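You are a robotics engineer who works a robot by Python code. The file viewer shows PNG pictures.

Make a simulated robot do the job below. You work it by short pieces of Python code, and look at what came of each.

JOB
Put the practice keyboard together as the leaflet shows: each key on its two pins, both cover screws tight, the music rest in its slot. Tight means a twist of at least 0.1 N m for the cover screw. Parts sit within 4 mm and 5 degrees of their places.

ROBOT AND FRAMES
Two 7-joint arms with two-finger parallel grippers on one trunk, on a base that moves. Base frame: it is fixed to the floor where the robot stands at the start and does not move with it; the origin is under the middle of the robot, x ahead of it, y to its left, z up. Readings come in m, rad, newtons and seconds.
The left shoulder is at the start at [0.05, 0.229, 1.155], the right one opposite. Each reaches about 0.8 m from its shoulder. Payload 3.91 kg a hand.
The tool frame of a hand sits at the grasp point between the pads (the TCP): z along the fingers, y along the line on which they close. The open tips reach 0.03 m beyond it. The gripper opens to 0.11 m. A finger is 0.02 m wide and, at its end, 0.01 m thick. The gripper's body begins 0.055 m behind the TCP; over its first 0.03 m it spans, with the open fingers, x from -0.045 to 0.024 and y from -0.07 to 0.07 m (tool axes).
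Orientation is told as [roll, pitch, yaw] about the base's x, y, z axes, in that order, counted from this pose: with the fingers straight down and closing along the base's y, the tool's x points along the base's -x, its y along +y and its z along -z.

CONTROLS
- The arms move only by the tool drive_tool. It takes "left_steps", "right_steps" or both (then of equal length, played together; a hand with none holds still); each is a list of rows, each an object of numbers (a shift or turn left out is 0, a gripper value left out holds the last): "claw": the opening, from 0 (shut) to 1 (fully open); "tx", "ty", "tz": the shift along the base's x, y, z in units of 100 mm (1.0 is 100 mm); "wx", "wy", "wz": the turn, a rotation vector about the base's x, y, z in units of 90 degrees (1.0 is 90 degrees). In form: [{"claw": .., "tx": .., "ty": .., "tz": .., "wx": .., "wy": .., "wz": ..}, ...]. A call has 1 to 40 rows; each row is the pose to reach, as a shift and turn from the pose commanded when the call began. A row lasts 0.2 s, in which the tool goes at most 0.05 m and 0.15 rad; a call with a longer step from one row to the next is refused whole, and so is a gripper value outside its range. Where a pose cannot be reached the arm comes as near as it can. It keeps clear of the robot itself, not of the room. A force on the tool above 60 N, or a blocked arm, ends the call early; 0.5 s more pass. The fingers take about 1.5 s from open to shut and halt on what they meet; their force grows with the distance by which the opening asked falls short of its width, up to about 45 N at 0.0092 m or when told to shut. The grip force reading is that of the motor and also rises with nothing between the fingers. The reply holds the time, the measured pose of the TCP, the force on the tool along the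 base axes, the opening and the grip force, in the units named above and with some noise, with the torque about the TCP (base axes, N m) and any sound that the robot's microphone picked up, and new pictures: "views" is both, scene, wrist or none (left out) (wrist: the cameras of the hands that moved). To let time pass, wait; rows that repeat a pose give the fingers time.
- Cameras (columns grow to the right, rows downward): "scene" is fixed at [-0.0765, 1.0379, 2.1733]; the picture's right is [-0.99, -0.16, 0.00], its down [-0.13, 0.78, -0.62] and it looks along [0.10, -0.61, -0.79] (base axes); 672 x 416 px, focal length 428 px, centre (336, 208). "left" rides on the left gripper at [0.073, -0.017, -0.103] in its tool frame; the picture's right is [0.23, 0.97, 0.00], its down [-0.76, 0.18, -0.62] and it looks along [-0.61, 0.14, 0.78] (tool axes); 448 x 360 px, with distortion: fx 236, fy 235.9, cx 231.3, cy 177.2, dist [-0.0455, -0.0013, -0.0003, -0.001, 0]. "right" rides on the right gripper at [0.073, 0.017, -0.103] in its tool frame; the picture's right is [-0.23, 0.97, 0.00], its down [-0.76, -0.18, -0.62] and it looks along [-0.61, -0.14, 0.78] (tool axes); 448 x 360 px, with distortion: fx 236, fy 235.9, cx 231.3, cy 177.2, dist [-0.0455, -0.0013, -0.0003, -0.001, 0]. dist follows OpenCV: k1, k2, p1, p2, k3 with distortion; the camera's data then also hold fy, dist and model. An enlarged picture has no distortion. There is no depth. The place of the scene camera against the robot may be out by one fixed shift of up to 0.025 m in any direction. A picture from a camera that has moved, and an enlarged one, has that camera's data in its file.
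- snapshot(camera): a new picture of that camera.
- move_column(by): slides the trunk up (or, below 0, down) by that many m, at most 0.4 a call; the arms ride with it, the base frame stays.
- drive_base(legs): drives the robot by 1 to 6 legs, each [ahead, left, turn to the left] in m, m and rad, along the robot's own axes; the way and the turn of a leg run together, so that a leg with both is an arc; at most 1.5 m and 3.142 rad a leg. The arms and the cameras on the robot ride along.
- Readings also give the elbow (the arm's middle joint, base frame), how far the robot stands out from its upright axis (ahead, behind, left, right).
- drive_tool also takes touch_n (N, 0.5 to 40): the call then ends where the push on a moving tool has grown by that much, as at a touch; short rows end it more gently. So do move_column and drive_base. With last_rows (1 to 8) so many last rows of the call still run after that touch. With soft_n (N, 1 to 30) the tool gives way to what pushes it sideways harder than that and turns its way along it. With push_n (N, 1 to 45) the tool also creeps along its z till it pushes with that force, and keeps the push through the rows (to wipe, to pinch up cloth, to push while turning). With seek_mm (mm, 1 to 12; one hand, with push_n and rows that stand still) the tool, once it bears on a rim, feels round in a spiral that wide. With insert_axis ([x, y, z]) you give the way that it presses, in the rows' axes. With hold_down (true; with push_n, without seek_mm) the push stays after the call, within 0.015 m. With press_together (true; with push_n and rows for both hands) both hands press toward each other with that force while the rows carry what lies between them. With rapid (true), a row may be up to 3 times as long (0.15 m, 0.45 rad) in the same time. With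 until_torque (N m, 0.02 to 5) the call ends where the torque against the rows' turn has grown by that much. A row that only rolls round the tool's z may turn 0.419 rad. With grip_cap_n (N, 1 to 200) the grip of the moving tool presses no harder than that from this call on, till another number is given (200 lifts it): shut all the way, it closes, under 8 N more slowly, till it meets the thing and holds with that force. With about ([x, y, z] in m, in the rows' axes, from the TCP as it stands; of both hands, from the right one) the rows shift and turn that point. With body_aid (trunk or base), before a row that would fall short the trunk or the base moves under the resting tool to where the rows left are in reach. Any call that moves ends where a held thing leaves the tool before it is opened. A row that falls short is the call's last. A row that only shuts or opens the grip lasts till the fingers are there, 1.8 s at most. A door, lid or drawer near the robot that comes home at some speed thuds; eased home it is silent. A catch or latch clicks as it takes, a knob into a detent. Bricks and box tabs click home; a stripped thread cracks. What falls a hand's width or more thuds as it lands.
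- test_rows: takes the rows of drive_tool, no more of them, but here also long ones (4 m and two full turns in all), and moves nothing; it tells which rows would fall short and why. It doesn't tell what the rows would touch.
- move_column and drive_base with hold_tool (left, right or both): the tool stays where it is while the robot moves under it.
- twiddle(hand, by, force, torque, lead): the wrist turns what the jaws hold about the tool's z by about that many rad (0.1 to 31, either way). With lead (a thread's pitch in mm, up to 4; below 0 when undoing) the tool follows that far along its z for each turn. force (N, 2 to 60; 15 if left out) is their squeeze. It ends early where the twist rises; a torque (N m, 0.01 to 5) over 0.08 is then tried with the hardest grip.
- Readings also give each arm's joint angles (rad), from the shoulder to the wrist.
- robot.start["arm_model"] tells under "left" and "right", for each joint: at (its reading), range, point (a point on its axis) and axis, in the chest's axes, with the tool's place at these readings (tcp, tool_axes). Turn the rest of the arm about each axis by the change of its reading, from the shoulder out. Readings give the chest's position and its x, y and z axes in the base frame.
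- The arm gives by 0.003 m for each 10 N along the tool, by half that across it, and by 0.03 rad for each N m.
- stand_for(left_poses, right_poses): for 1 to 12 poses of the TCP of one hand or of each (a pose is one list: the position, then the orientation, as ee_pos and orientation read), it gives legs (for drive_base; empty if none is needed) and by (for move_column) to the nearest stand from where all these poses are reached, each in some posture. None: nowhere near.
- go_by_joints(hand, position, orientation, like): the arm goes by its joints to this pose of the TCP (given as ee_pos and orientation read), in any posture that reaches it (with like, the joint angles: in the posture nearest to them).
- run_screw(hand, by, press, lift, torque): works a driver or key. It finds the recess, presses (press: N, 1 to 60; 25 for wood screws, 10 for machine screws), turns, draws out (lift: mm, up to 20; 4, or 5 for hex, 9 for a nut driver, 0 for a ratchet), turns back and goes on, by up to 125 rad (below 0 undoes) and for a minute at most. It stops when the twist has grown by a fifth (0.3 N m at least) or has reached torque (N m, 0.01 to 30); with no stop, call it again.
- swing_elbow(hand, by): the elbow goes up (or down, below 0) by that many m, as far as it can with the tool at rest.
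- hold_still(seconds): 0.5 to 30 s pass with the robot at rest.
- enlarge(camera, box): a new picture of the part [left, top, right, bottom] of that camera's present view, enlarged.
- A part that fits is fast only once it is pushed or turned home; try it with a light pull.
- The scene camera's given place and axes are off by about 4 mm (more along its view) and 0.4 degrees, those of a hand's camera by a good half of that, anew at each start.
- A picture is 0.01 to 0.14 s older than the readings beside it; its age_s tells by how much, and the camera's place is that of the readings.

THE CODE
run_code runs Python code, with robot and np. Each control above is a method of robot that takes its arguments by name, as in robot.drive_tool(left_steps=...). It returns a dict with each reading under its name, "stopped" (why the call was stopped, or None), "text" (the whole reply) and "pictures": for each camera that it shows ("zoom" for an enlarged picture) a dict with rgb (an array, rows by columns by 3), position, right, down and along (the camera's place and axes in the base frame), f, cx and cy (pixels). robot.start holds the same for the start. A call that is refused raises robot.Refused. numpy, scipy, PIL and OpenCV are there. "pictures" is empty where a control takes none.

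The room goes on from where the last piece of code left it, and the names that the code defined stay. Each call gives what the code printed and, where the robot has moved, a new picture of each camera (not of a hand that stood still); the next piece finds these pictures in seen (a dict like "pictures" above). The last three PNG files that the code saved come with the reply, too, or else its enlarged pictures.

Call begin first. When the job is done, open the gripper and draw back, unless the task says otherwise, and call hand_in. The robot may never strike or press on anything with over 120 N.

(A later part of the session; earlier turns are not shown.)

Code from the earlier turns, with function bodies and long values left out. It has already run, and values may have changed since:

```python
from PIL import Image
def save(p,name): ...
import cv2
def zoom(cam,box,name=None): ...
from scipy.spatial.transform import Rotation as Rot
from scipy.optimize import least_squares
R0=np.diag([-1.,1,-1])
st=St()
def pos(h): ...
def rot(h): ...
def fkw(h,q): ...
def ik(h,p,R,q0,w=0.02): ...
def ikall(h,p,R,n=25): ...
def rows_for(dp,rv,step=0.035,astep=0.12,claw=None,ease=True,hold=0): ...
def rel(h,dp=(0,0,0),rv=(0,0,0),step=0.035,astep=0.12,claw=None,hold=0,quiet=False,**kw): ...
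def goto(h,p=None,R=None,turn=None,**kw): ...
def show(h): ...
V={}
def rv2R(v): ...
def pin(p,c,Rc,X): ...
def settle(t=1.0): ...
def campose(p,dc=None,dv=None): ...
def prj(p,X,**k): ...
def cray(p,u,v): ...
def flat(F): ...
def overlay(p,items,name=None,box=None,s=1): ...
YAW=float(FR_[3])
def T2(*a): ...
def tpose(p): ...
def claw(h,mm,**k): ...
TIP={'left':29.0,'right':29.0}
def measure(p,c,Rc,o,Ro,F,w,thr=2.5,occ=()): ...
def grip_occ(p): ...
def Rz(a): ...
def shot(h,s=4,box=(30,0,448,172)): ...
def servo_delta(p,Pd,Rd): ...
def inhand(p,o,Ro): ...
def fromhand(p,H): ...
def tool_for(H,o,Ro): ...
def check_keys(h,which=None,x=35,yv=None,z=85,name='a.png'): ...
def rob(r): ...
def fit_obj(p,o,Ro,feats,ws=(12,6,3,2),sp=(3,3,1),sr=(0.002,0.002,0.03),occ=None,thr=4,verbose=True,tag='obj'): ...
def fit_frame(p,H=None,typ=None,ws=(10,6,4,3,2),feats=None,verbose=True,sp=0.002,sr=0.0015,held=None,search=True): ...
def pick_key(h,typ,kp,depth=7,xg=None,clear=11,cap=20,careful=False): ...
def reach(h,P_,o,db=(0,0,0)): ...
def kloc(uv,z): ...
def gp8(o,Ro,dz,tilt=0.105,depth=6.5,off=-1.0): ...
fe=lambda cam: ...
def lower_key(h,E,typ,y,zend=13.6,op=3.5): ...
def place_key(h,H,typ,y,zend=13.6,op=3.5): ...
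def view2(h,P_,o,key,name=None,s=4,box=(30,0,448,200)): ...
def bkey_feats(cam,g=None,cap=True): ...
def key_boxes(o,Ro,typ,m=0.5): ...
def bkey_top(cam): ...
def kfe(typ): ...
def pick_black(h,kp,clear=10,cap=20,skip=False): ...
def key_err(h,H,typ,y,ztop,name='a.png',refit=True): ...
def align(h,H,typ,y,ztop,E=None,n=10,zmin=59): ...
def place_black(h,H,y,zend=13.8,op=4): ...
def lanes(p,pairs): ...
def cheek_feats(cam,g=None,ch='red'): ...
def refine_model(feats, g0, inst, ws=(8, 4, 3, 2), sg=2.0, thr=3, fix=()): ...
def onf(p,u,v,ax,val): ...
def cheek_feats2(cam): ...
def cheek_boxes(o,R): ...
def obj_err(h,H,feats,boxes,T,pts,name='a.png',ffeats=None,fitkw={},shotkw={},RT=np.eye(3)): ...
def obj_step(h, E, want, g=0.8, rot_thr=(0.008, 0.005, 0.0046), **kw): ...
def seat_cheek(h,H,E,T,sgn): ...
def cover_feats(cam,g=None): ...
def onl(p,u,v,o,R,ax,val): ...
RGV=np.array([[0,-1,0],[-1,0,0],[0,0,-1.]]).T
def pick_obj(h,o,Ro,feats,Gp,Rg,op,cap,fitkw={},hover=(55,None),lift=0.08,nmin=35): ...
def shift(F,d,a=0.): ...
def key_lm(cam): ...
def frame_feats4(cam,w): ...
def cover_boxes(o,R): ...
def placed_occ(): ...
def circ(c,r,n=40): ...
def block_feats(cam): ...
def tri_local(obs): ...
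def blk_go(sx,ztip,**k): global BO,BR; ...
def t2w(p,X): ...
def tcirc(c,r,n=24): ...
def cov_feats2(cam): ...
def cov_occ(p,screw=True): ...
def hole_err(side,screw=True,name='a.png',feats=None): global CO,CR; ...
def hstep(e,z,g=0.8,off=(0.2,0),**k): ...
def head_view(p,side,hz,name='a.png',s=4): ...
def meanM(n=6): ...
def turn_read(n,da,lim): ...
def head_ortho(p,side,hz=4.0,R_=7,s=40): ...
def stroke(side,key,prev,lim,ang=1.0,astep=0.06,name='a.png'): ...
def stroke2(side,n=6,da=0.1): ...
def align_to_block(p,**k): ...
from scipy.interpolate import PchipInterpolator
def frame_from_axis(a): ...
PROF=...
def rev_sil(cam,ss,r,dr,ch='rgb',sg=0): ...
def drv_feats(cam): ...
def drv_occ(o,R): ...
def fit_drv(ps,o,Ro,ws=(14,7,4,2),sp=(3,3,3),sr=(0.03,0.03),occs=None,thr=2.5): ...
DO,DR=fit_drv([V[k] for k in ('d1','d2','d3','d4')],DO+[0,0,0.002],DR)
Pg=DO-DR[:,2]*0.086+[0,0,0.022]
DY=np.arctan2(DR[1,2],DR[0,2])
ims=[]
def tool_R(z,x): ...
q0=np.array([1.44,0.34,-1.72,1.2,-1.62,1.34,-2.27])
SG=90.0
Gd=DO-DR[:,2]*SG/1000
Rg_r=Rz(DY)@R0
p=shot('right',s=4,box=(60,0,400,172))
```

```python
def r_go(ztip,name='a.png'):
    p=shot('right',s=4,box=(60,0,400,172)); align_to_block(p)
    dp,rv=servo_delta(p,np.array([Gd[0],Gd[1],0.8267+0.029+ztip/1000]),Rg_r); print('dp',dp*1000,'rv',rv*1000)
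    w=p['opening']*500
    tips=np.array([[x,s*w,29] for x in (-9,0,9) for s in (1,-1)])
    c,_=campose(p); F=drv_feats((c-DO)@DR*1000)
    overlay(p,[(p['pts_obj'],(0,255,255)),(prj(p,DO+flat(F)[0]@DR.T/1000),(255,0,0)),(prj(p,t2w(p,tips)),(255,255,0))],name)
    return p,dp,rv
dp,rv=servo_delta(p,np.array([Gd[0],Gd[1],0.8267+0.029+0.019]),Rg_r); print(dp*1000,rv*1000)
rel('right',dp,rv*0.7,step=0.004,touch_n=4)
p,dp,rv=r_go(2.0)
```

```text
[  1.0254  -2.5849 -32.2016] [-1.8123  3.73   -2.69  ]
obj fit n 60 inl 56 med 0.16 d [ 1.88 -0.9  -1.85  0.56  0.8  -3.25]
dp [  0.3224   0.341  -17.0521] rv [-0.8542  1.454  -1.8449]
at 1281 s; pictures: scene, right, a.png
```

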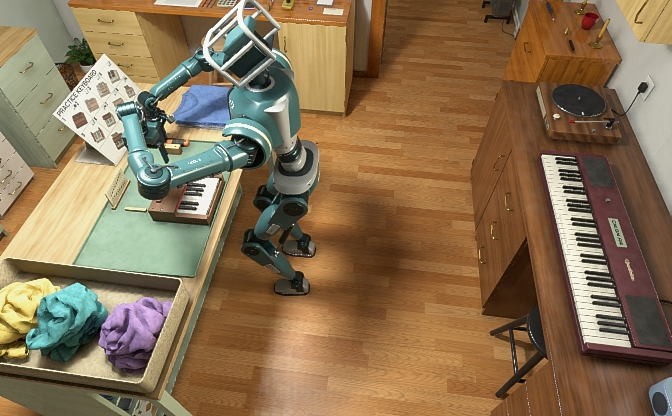

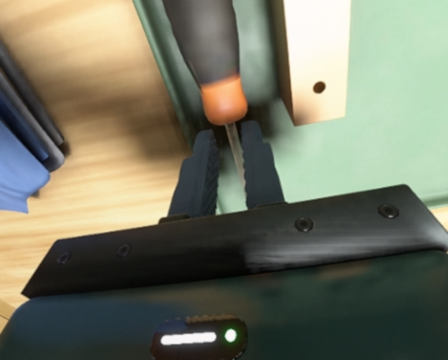

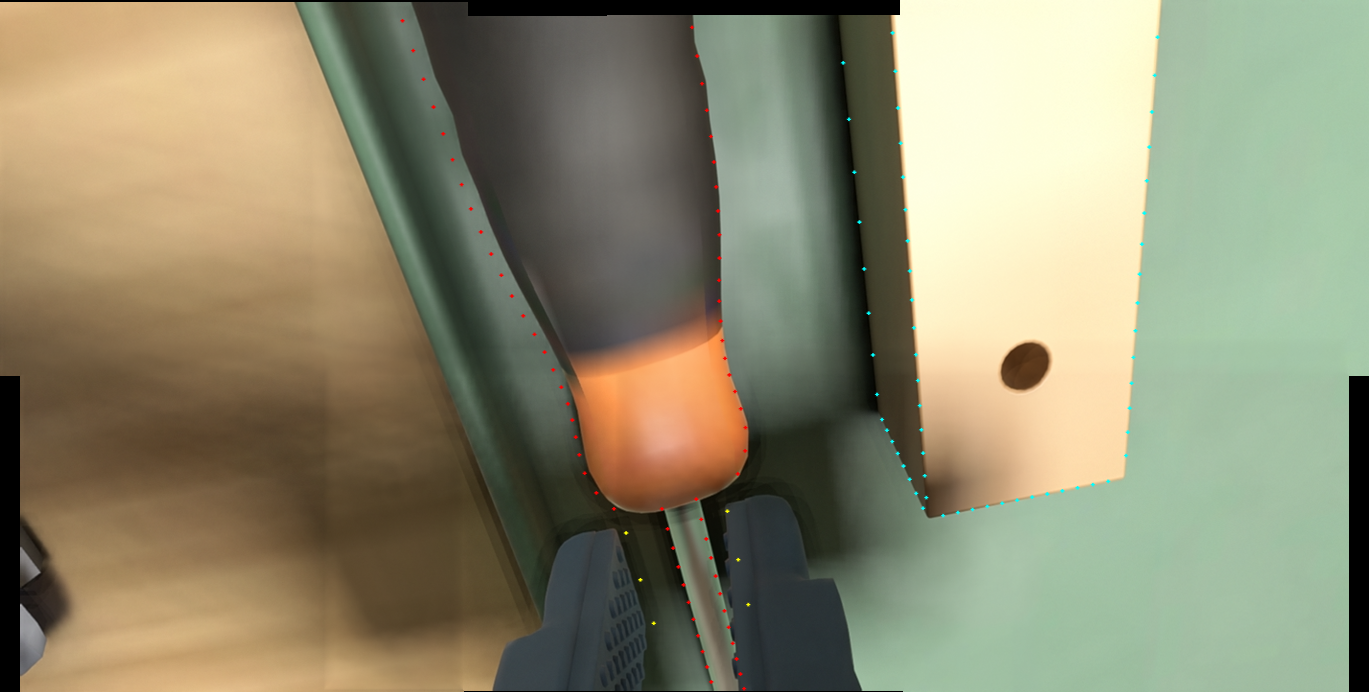

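```python
Gd=Gd+np.array([0.0015,0.0010,0])
dp,rv=servo_delta(p,np.array([Gd[0],Gd[1],0.8267+0.029+0.002]),Rg_r)
rel('right',[dp[0],dp[1],-0.002],step=0.002,touch_n=3)
r=rel('right',[0,0,dp[2]+0.002],step=0.0015,touch_n=3); show('right')
p,dp,rv=r_go(2.0,'b.png')
if not r['stopped']:
    claw('right',0,grip_cap_n=200); show('right'); P_pick=pos('right').copy(); R_pick=rot('right').copy()
    p,dp,rv=r_go(2.0); V['r_grip']=p; TP_pick=tpose(p)
```

```text
right pos [0.8937, -0.2469, 0.8546] ori [0.0, -0.004, 0.053] F [0.8, -0.1, 0.1] M [0.03, -0.01, 0.0] open 0.0169 grip 0.0 q [1.431, 0.349, -1.733, 1.222, -1.628, 1.326, -2.255]
obj fit n 60 inl 58 med 0.09 d [ 1.4  -2.2  -1.23 -0.69  0.01 -2.95]
dp [-0.1969 -0.2957  0.4153] rv [-0.0294  3.6809 -1.9113]
right pos [0.8937, -0.2468, 0.8548] ori [0.0, -0.004, 0.053] F [0.1, 0.4, 0.5] M [-0.01, 0.0, 0.01] open 0.0051 grip 44.8 q [1.431, 0.349, -1.733, 1.222, -1.627, 1.326, -2.255]
obj fit n 60 inl 58 med 0.08 d [ 1.39 -2.16 -1.19 -0.58 -0.13 -3.01]
dp [-0.2259 -0.3427  0.3511] rv [ 0.0307  3.6948 -1.7639]
at 1287 s; pictures: scene, right, b.png, a.png
```

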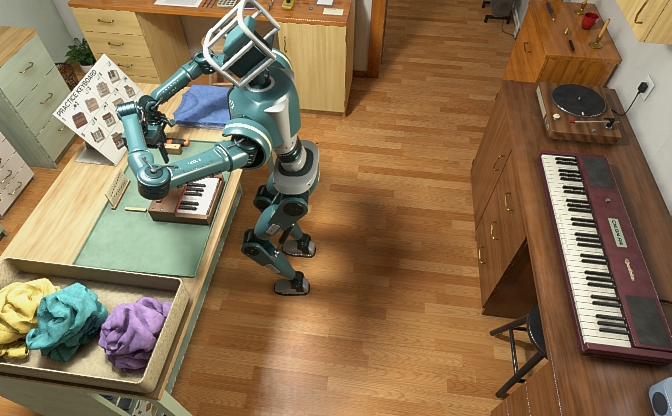

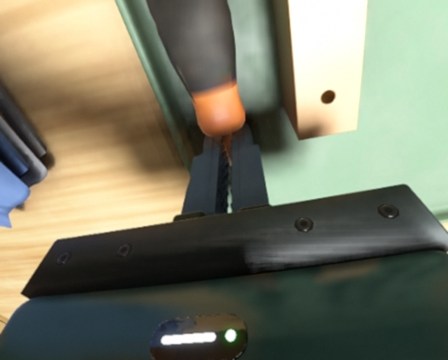

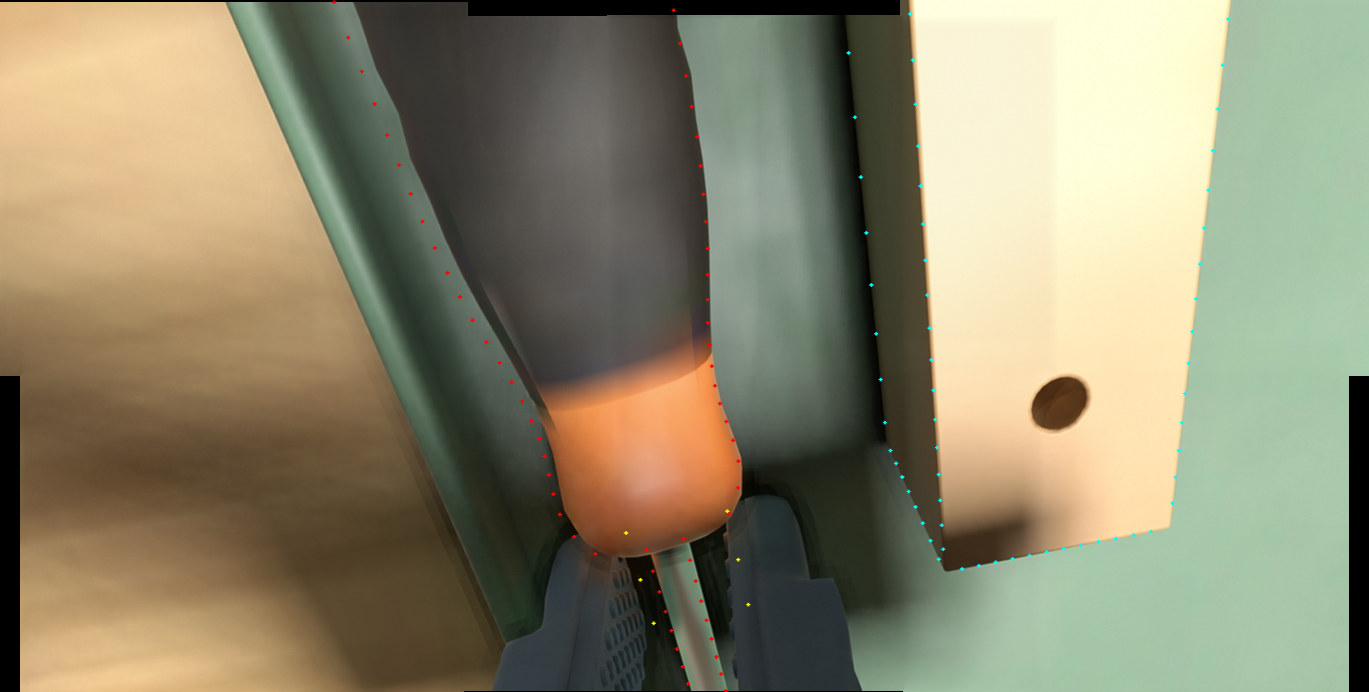

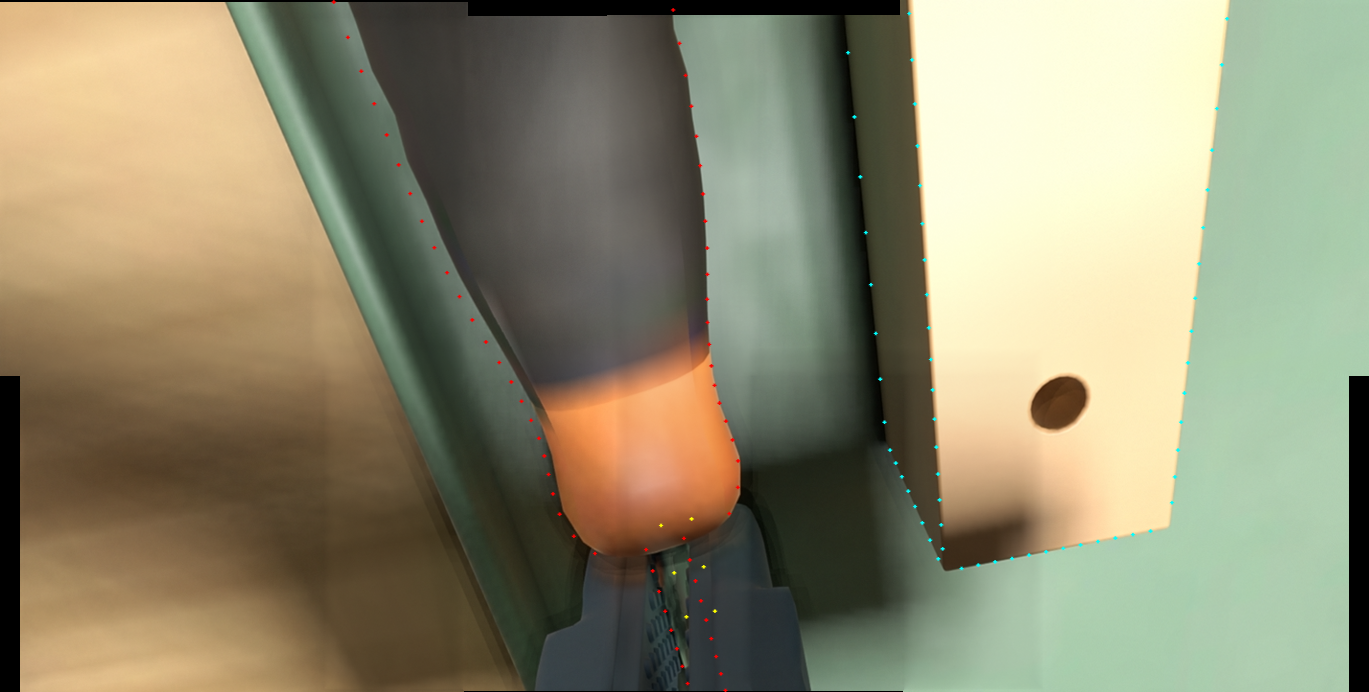

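```python
rel('right',[0,0,0.008],step=0.002); rel('right',[0,0,0.012],step=0.004); r=settle(1.5); show('right'); print(r['right_mean force'])
p=shot('right',s=4,box=(60,0,400,172)); V['r_lift']=p
g=V['r_grip']['rgb']; Image.fromarray(np.hstack([g[:,300:850],p['rgb'][:g.shape[0],300:850]])).save('a.png')
z=zoom('scene',[140,110,220,160]); save(z,'b.png')
```

```text
right pos [0.8933, -0.2465, 0.876] ori [0.0, -0.004, 0.053] F [-0.4, 0.2, -0.7] M [-0.01, -0.01, 0.04] open 0.0051 grip 45.2 q [1.464, 0.36, -1.719, 1.248, -1.611, 1.361, -2.246]
[-0.03, 0.09, -0.95]
at 1291 s; pictures: scene, right, a.png, b.png
```

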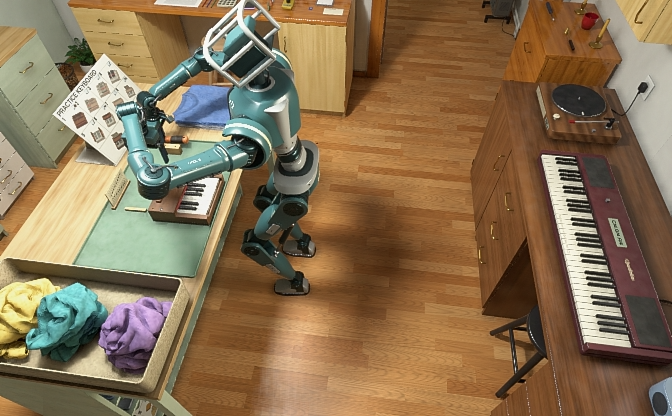

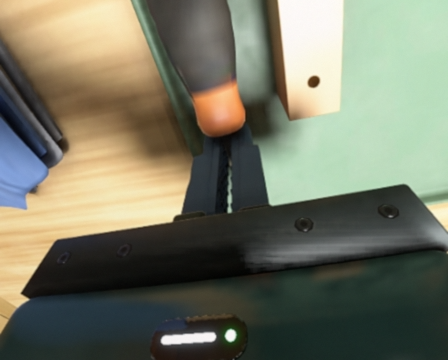

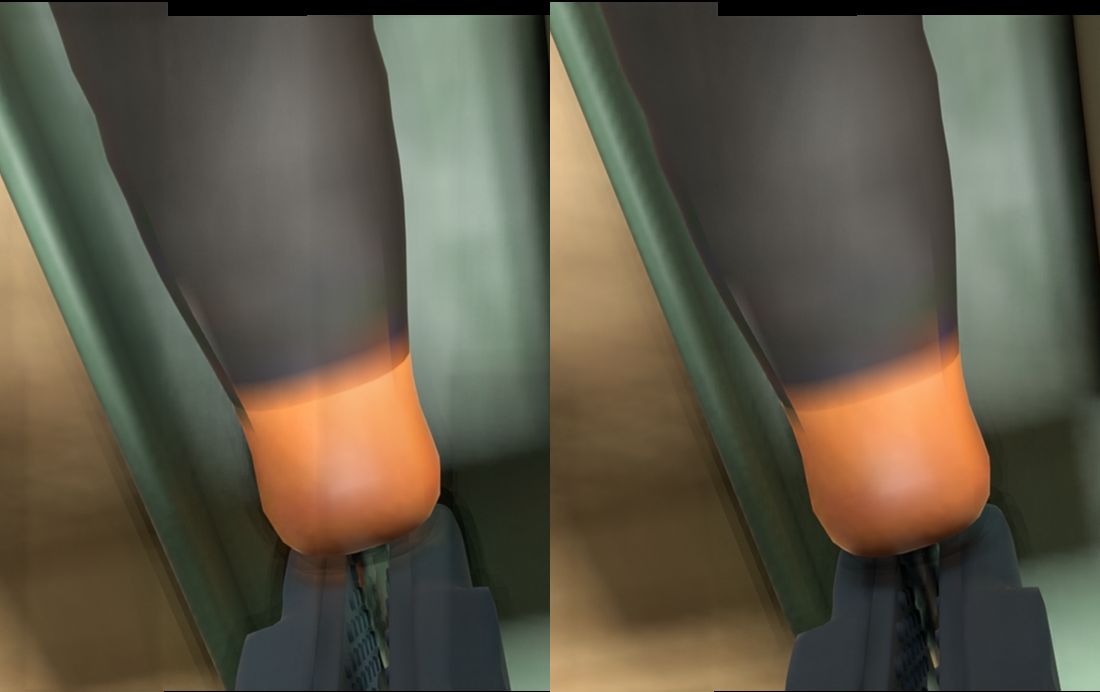

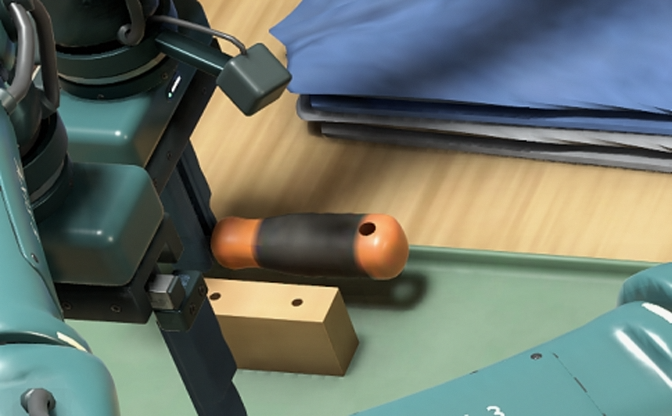

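```python
HR=inhand(V['r_grip'],DO,DR); print(HR[0]*1000,HR[1][:,2])
rel('right',[0,0,0.05],step=0.01); rel('right',[-0.02,0,1.03-pos('right')[2]],step=0.015); show('right')
a_t=HR[1][:,2]; a_t=np.array([a_t[0],0,a_t[2]]); a_t/=np.linalg.norm(a_t); al=np.arcsin(a_t[2]); print(al)
az=np.pi/2+YAW
R_ho=tool_R([np.cos(az)*np.cos(al),np.sin(az)*np.cos(al),-np.sin(al)],[0,0,1]); print(R_ho@a_t)
P_ho=np.array([0.80,-0.22,1.02])
dp=P_ho-pos('right'); rv=Rot.from_matrix(R_ho@rot('right').T).as_rotvec()
rows=rows_for(dp,rv,0.02,0.07); print(len(rows)); print(robot.test_rows(right_steps=rows)['text'])
q=np.array(st.r['right_joint angles']); P0,R0_=pos('right').copy(),rot('right').copy()
for s in np.linspace(0,1,7):
    q,e,er,m=ik('right',P0+dp*s,rv2R(rv*s)@R0_,q); pts=fkw('right',q)[2]; Rr=rv2R(rv*s)@R0_
    print(q.round(2),np.array(pts)[3].round(2),np.array(pts)[5].round(2),'tip',(P0+dp*s+Rr@HR[0]).round(2),'butt',(P0+dp*s+Rr@(HR[0]-HR[1][:,2]*0.205)).round(2))
```

```text
[-87.8197  -1.3946  27.0205] [-0.9966 -0.0017  0.0828]
right pos [0.8725, -0.2482, 1.0292] ori [0.0, -0.004, 0.053] F [-0.4, 0.1, -1.3] M [0.01, -0.04, 0.02] open 0.0051 grip 45.6 q [1.703, 0.424, -1.592, 1.398, -1.461, 1.621, -2.173]
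0.0828577200837091
[ 0.  0. -1.]
30
every row is in reach
[ 1.82  0.42 -1.77  1.4  -1.33  1.51 -2.19] [ 0.69 -0.49  1.23] [ 0.87 -0.25  1.22] tip [ 0.96 -0.24  1.  ] butt [ 0.76 -0.26  1.02]
[ 1.75  0.47 -1.7   1.34 -1.14  1.51 -2.08] [ 0.69 -0.51  1.21] [ 0.89 -0.28  1.21] tip [ 0.94 -0.25  0.98] butt [ 0.75 -0.23  1.04]
[ 1.64  0.54 -1.6   1.33 -0.99  1.48 -1.95] [ 0.69 -0.53  1.18] [ 0.9  -0.32  1.19] tip [ 0.92 -0.25  0.96] butt [ 0.74 -0.2   1.07]
[ 1.5   0.63 -1.47  1.37 -0.87  1.4  -1.8 ] [ 0.68 -0.55  1.15] [ 0.9  -0.35  1.16] tip [ 0.89 -0.25  0.95] butt [ 0.75 -0.19  1.09]
[ 1.3   0.72 -1.3   1.46 -0.78  1.28 -1.64] [ 0.65 -0.57  1.1 ] [ 0.89 -0.38  1.12] tip [ 0.86 -0.24  0.94] butt [ 0.76 -0.18  1.11]
[ 1.05  0.78 -1.09  1.59 -0.74  1.11 -1.48] [ 0.62 -0.59  1.05] [ 0.85 -0.4   1.08] tip [ 0.83 -0.22  0.93] butt [ 0.78 -0.19  1.13]
[ 0.74  0.79 -0.84  1.74 -0.76  0.91 -1.32] [ 0.58 -0.6   1.  ] [ 0.81 -0.41  1.04] tip [ 0.8  -0.2   0.93] butt [ 0.8  -0.2   1.14]
at 1294 s; pictures: scene, right
```

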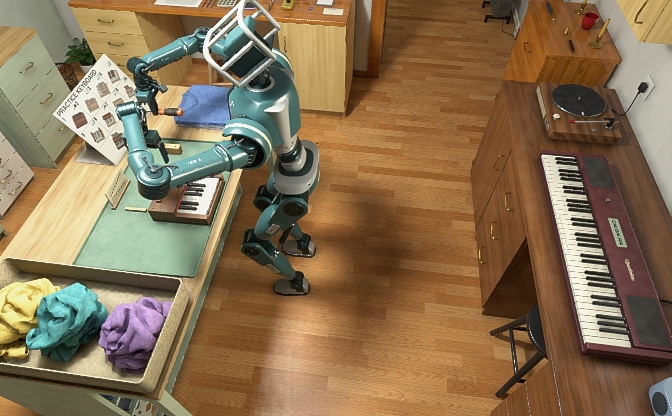

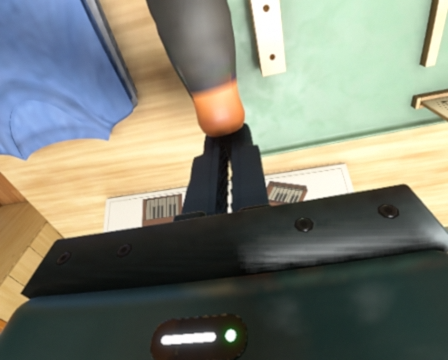

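```python
P_up,R_up=P0.copy(),R0_.copy(); Q_up=list(st.r['right_joint angles'])
for i in range(3):
    r=rel('right',dp/3,rv/3,step=0.02,astep=0.07); print(st.r['right_elbow'],r['stopped'])
    if st.r['right_elbow'][2]<0.98 or r['stopped']: break
show('right')
p=shot('right',s=4,box=(60,0,400,172)); Image.fromarray(np.hstack([g[:,300:850],p['rgb'][:g.shape[0],300:850]])).save('a.png')
```

```text
[0.6911, -0.5239, 1.1592] None
[0.6587, -0.5749, 1.1045] None
[0.5971, -0.6179, 1.0506] None
right pos [0.8002, -0.2196, 1.0201] ori [-0.048, 1.488, -1.562] F [-0.2, -0.2, -1.0] M [-0.01, 0.01, 0.0] open 0.0051 grip 44.9 q [0.997, 0.89, -1.206, 1.733, -0.44, 0.794, -1.538]
at 1302 s; pictures: scene, right, a.png
```

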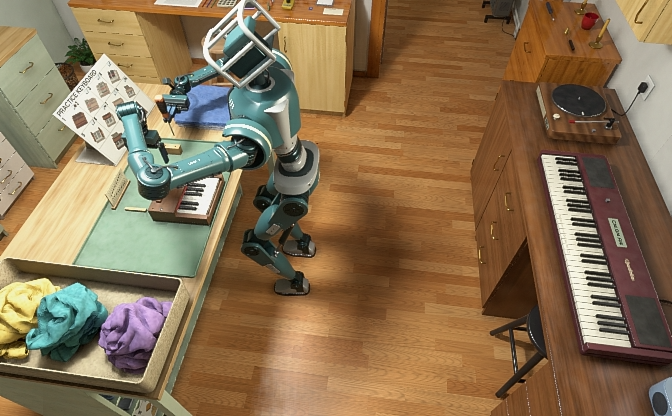

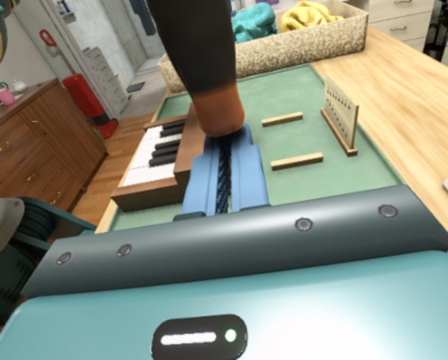

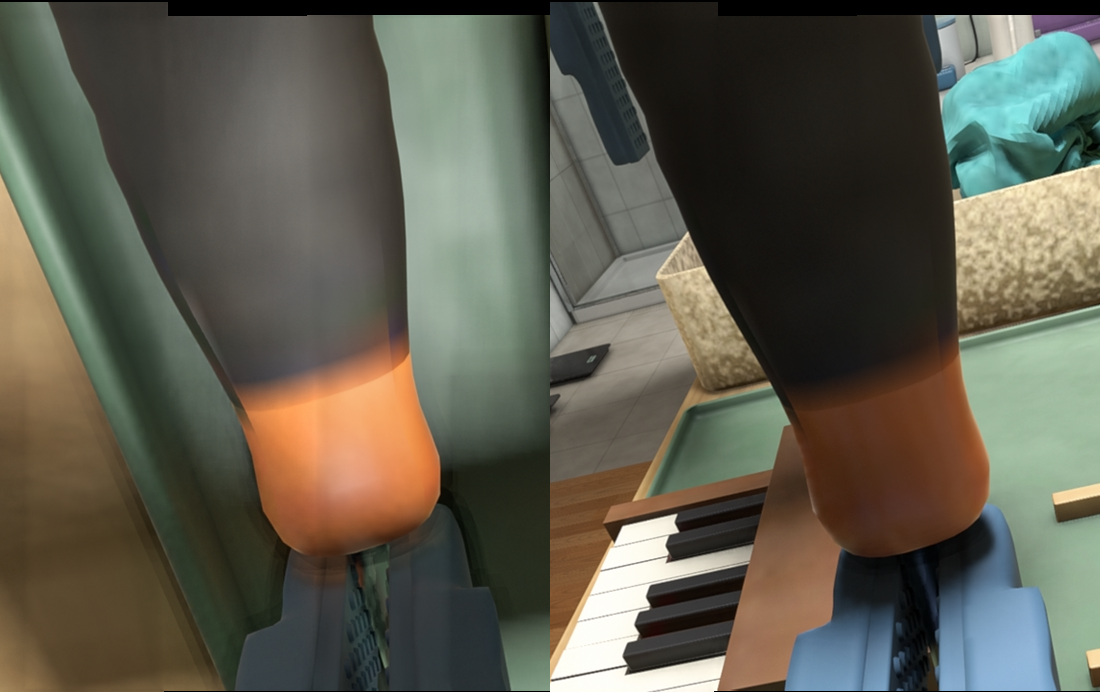

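```python
Do=pos('right')+rot('right')@HR[0]; DRw=rot('right')@HR[1]; butt=Do-DRw[:,2]*0.205; print(Do,butt,DRw[:,2])
for y in (0,np.pi/2,np.pi):
    for z in (butt[2]+0.045,Do[2]+0.172):
        print(y,z,reach('left',[butt[0],butt[1],z],[0,0,YAW+y]))
P1=np.array([pos('left')[0],pos('left')[1],butt[2]+0.045]); P2=np.array([butt[0],butt[1],butt[2]+0.045])
rows=[]
for P_ in (P1,P2):
    d=P_-pos('left'); rows.append(dict(tx=d[0]*10,ty=d[1]*10,tz=d[2]*10))
print(robot.test_rows(left_steps=[{k:float(v) for k,v in r_.items()} for r_ in rows])['text'])
```

```text
[ 0.7974 -0.2     0.9305] [ 0.7986 -0.1999  1.1355] [-0.006  -0.0002 -1.    ]
0 1.180451811403937 (array([ 2.15,  0.01, -1.73,  1.16, -0.98,  1.67, -2.  ]), np.float64(0.0), np.float64(0.0))
0 1.1024555510648846 (array([ 2.01,  0.05, -1.74,  1.31, -1.12,  1.55, -1.91]), np.float64(0.0), np.float64(0.0))
1.5707963267948966 1.180451811403937 (array([ 2.17,  0.  , -1.76,  1.16, -0.95,  1.66, -0.44]), np.float64(0.0), np.float64(0.0))
1.5707963267948966 1.1024555510648846 (array([ 2.02,  0.05, -1.76,  1.31, -1.09,  1.54, -0.35]), np.float64(0.0), np.float64(0.0))
3.141592653589793 1.180451811403937 (array([ 2.17,  0.  , -1.77,  1.15, -0.95,  1.65,  1.13]), np.float64(0.0), np.float64(0.0))
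3.141592653589793 1.1024555510648846 (array([ 2.02,  0.05, -1.76,  1.31, -1.09,  1.54,  1.22]), np.float64(0.0), np.float64(0.0))
every row is in reach
at 1302 s; pictures: scene
```

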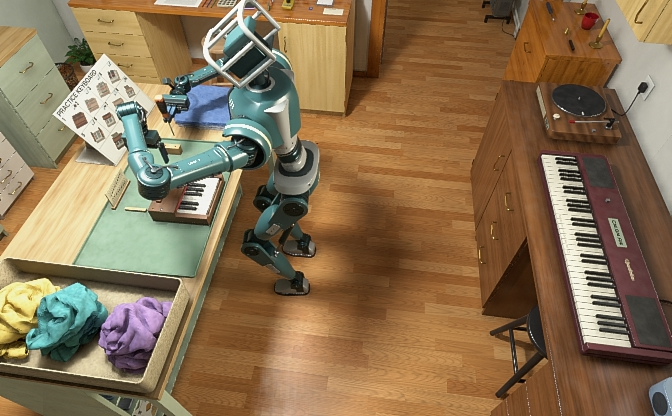

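```python
h='left'; claw(h,60)
goto(h,P1,Rz(YAW)@RGV,step=0.025); goto(h,P2,Rz(YAW+np.pi)@R0,step=0.02); show(h); show('right')
V['h1']=shot(h,s=4,box=(110,40,380,190))
goto(h,P2,Rz(YAW)@RGV); V['h2']=shot(h,s=4,box=(110,40,380,190))
goto(h,P2,Rz(YAW)@R0); V['h3']=shot(h,s=4,box=(110,40,380,190))
for k,n in (('h1','a.png'),('h2','b.png'),('h3','c.png')):
    p=V[k]; c,_=campose(p); overlay(p,[(prj(p,Do+flat(drv_feats((c-Do)@DRw*1000))[0]@DRw.T/1000),(255,0,0))],n)
```

```text
left pos [0.7979, -0.2029, 1.1797] ori [0.0, -0.007, -3.089] F [0.2, -0.4, 0.5] M [-0.01, -0.04, 0.0] open 0.0605 grip 0.0 q [2.182, -0.007, -1.784, 1.145, -0.925, 1.649, 1.114]
right pos [0.8002, -0.2196, 1.0203] ori [-0.044, 1.488, -1.558] F [1.0, 0.2, 0.2] M [0.01, -0.02, 0.02] open 0.0051 grip 44.9 q [0.997, 0.888, -1.206, 1.731, -0.44, 0.794, -1.539]
at 1316 s; pictures: scene, left, a.png, b.png, c.png
```

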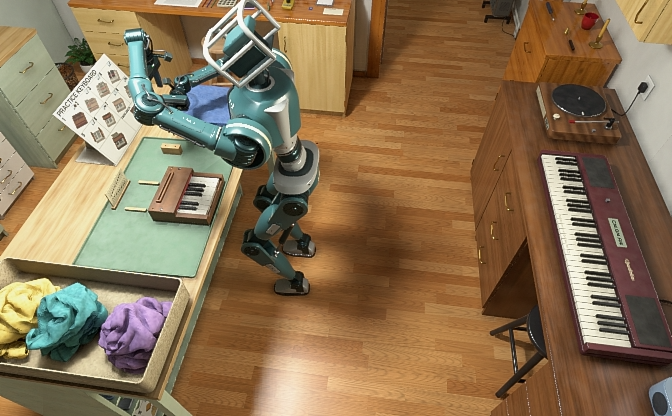

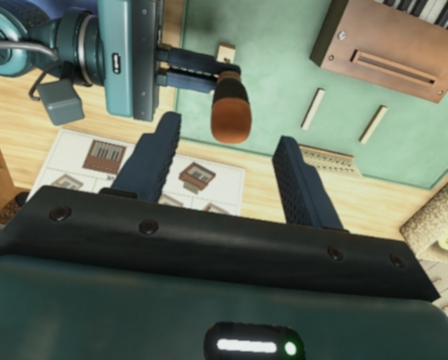

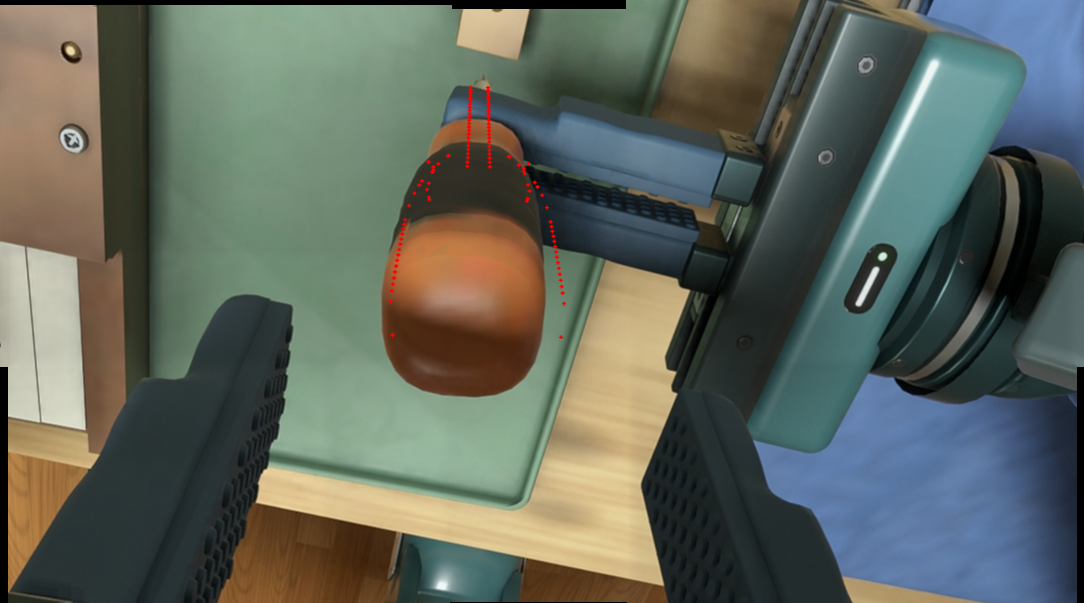

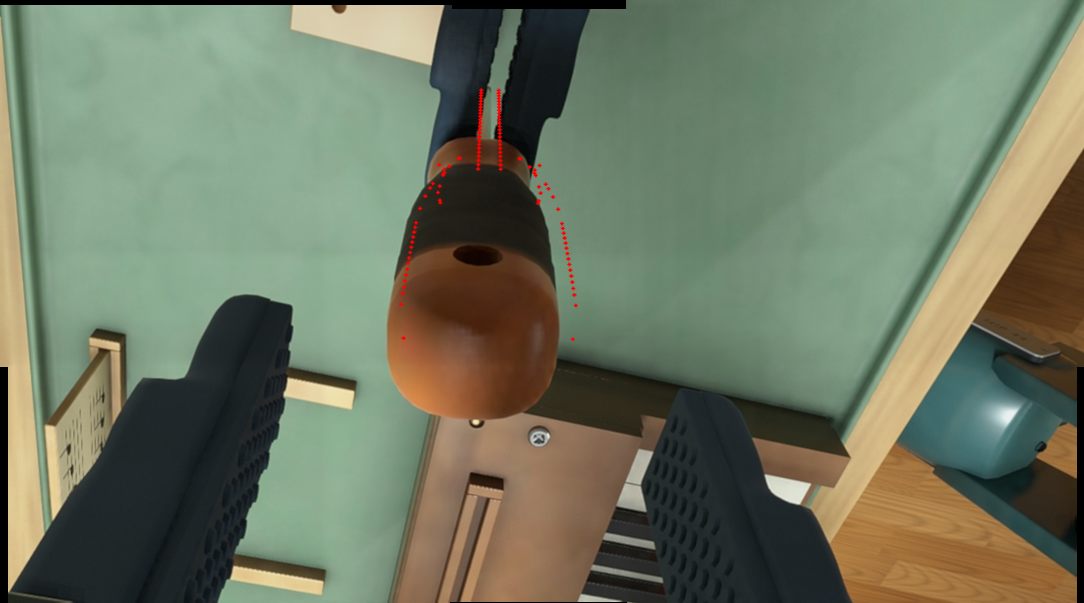

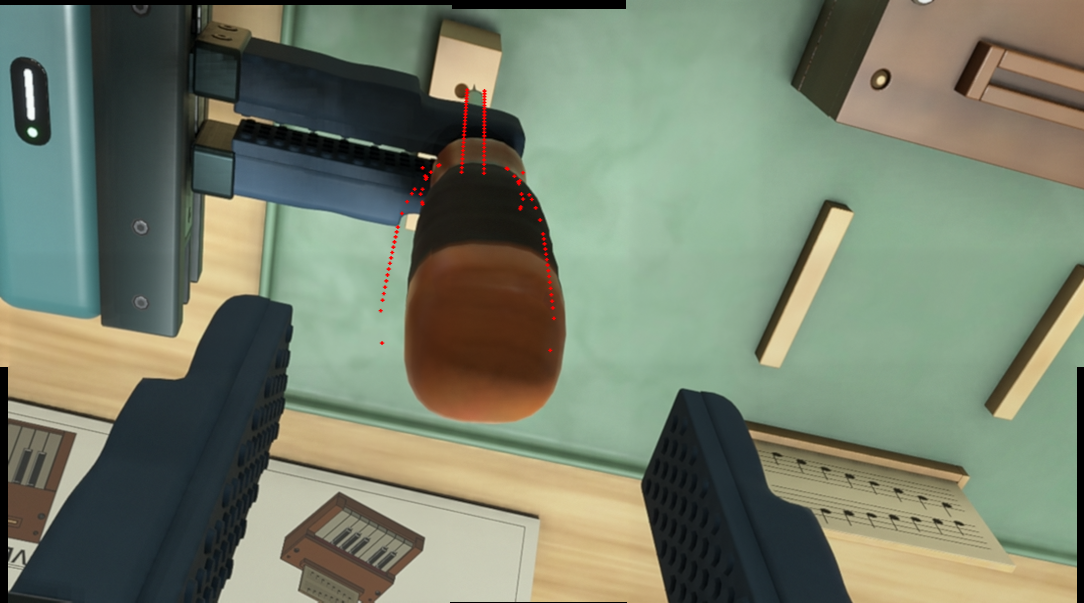

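```python
obs={'h1':[(482,79),(477,150),(464,305)],'h2':[(480,170),(473,340)],'h3':[(475,90),(480.5,165),(485.5,335)]}
def axfit(obs,o,a):
    def f(x):
        A=o+np.r_[x[:2],0]; B=o-a*0.2+np.r_[x[2:],0]; e=[]
        for k,L in obs.items():
            q=prj(V[k],np.array([A,B])); t=(q[1]-q[0])/np.linalg.norm(q[1]-q[0]); n=np.array([-t[1],t[0]])
            e+=[(np.array(u)-q[0])@n for u in L]
        return np.r_[e,x[:2]/0.004]
    s=least_squares(f,np.zeros(4),x_scale=1e-3); print(s.fun.round(1)); x=s.x
    A=o+np.r_[x[:2],0]; B=o-a*0.2+np.r_[x[2:],0]; return A,(A-B)/np.linalg.norm(A-B)
A_,a_=axfit(obs,Do,DRw[:,2]); print(A_,a_,A_-a_*0.172)
print(T2('h1',(464,300),'h2',(473,335),'h3',(485,330)))
```

```text
[-1.8 -3.  -3.5  0.8  0.3 -0.9 -4.  -3.5  0.4  0. ]
[ 0.7992 -0.1999  0.9305] [-0.0058 -0.0185 -0.9998] [ 0.8002 -0.1968  1.1024]
(array([ 0.7997, -0.1962,  1.1214]), array([0.9, 1. , 0.8]))
at 1316 s; pictures: none, as the robot has not moved
```

```python
claw(h,46,grip_cap_n=200)
RL=tool_R(a_,-np.array([np.cos(YAW),np.sin(YAW),0])); PL=A_-a_*0.172
goto(h,A_-a_*0.245,RL,step=0.005)
r=goto(h,PL,RL,step=0.005,touch_n=4); show(h); show('right')
p=shot(h,s=4,box=(110,40,380,200)); V['h4']=p
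w=p['opening']*500
overlay(p,[(prj(p,t2w(p,[[0,0,z] for z in range(-30,180,6)])),(0,255,0)),(prj(p,t2w(p,[[x,s*w,29] for x in (-9,0,9) for s in (1,-1)])),(255,255,0))],'a.png')
pr=shot('right',s=3,box=(100,0,340,172)); save(pr,'b.png')
```

```text
left pos [0.8014, -0.1954, 1.1027] ori [-0.023, 0.005, 0.056] F [0.3, 0.4, -0.8] M [0.01, 0.03, 0.0] open 0.0465 grip 0.0 q [1.866, 0.086, -1.55, 1.328, -1.283, 1.663, -1.869]
right pos [0.8003, -0.2195, 1.0203] ori [-0.045, 1.489, -1.559] F [0.2, -0.8, -1.5] M [0.0, -0.01, 0.0] open 0.0051 grip 45.1 q [0.993, 0.888, -1.206, 1.73, -0.44, 0.796, -1.543]
at 1322 s; pictures: scene, left, a.png, b.png
```

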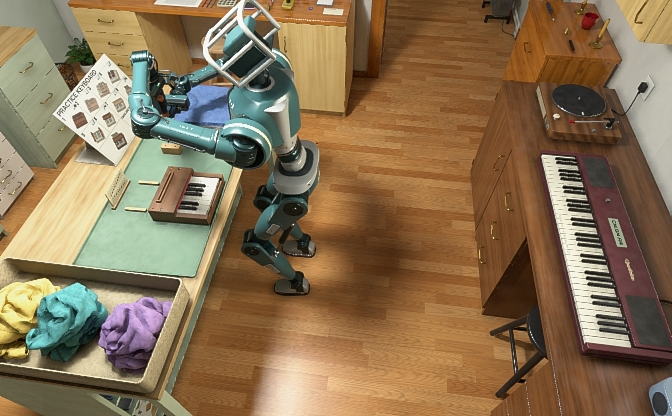

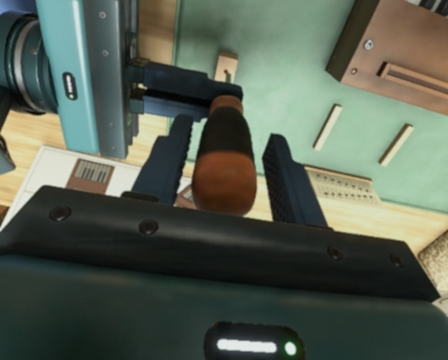

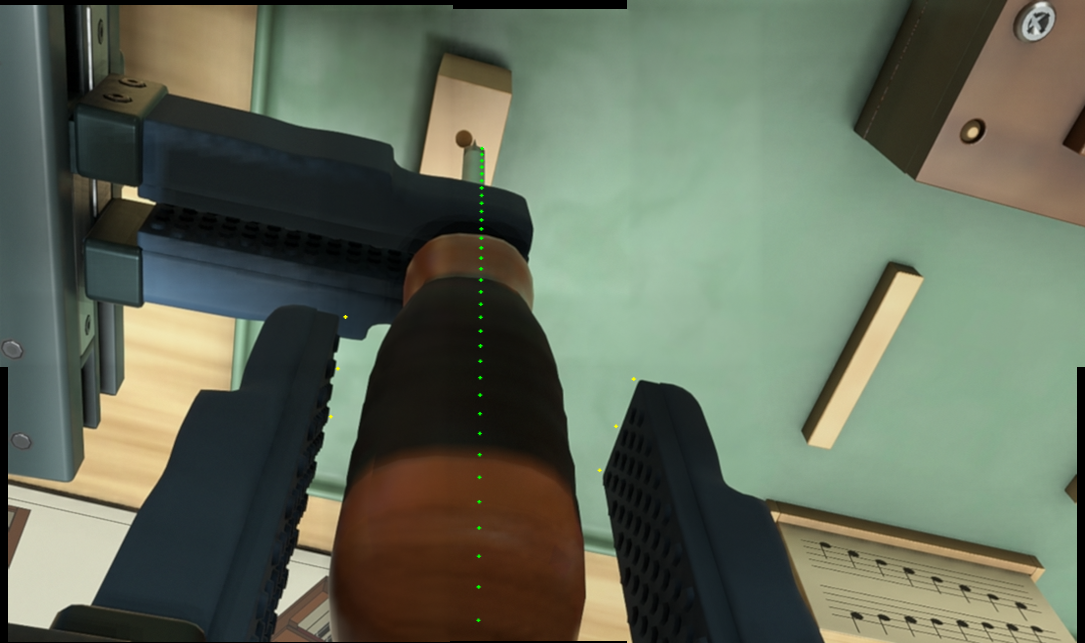

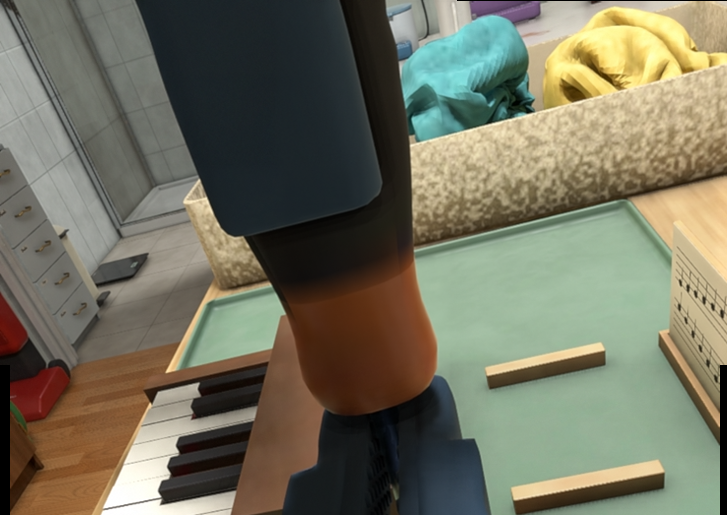

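```python
def on_plane(p,u,v,P_,n):
    c,d=cray(p,u,v); return c+d*((P_-c)@n)/(d@n)
ex=np.array([np.cos(YAW),np.sin(YAW),0]); ey=np.array([-ex[1],ex[0],0])
Pax=pos('right')+rot('right')[:,2]*0.022
f1=on_plane(pr,216,200,Pax-ey*0.0305,ey); f2=on_plane(pr,380,170,Pax-ey*0.0305,ey)
h1=on_plane(pr,296,355,Pax,ey); h2=on_plane(pr,433,335,Pax,ey)
print((f1-Pax)@ex,(f2-Pax)@ex,(h1-Pax)@ex,(h2-Pax)@ex,f1[2],f2[2],h1[2],h2[2])
rel(h,-ey*0.0026,step=0.001)
p=shot(h,s=4,box=(110,40,380,200))
overlay(p,[(prj(p,t2w(p,[[0,0,z] for z in range(-30,180,6)])),(0,255,0))],'a.png')
pr=shot('right',s=4,box=(130,0,300,172)); save(pr,'b.png'); show(h)
```

```text
-0.006593930211507158 0.01339993063614147 -0.012217920400783545 0.013971487481378277 1.0795289470575642 1.0780913487253592 1.042708535835214 1.0404887972706847
left pos [0.8012, -0.1978, 1.1037] ori [-0.023, 0.005, 0.056] F [-0.2, -0.2, -0.1] M [0.02, 0.01, -0.01] open 0.0465 grip 0.0 q [1.866, 0.079, -1.55, 1.319, -1.283, 1.663, -1.871]
at 1324 s; pictures: scene, a.png, b.png
```

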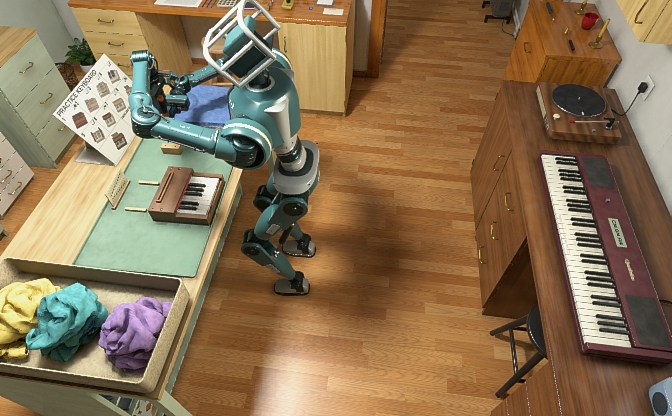

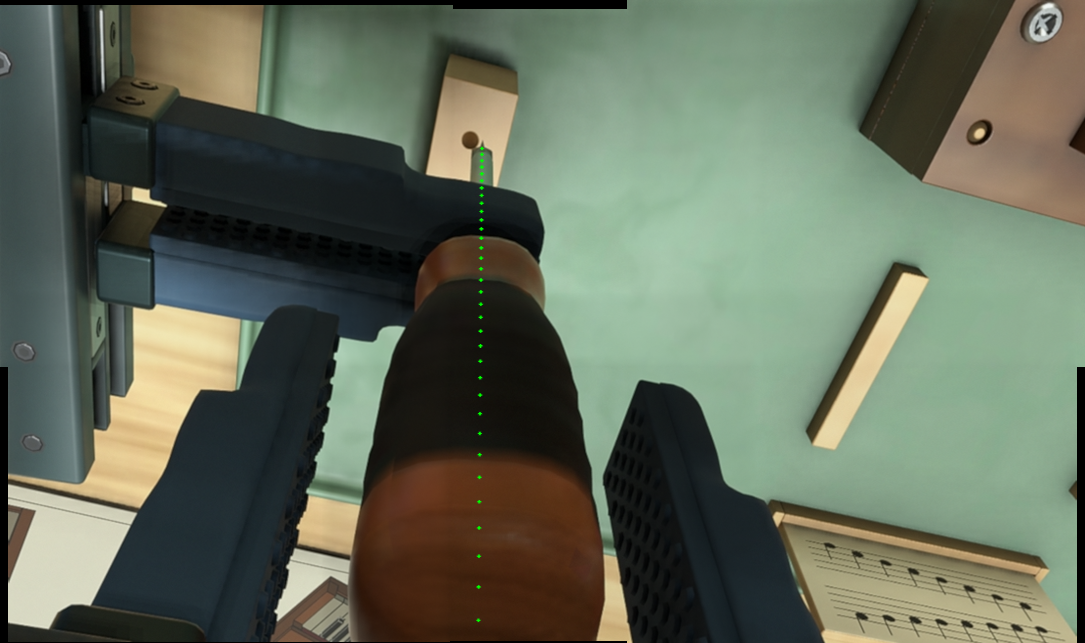

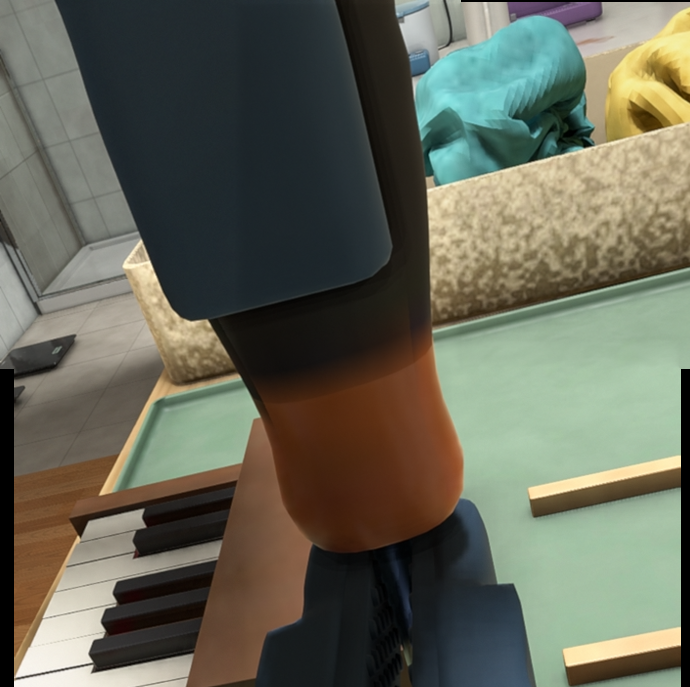

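```python
rel(h,-ex*0.0018,step=0.001)
claw(h,0,grip_cap_n=200); r=settle(1.0); show(h); show('right'); print(r['left_mean force'],r['right_mean force'])
p=shot(h,s=4,box=(110,40,380,200)); V['h5']=p
overlay(p,[(prj(p,t2w(p,[[0,0,z] for z in range(-30,180,6)])),(0,255,0))],'a.png')
HO=dict(PL=pos('left').copy(),RL=rot('left').copy(),PR=pos('right').copy(),RR=rot('right').copy())
pr=shot('right',s=4,box=(130,0,300,172)); V['r_ho']=pr; save(pr,'b.png')
```

```text
left pos [0.7986, -0.1989, 1.103] ori [-0.023, 0.005, 0.056] F [0.2, -0.3, 0.0] M [-0.03, -0.01, 0.02] open 0.0288 grip 45.0 q [1.866, 0.08, -1.55, 1.328, -1.283, 1.663, -1.864]
right pos [0.8003, -0.2195, 1.0203] ori [-0.052, 1.488, -1.563] F [0.5, -0.3, -0.8] M [-0.02, 0.0, -0.02] open 0.0051 grip 45.4 q [0.993, 0.888, -1.206, 1.73, -0.44, 0.796, -1.543]
[-0.53, 0.05, -0.03] [-0.1, 0.03, -0.79]
at 1327 s; pictures: scene, left, a.png, b.png
```

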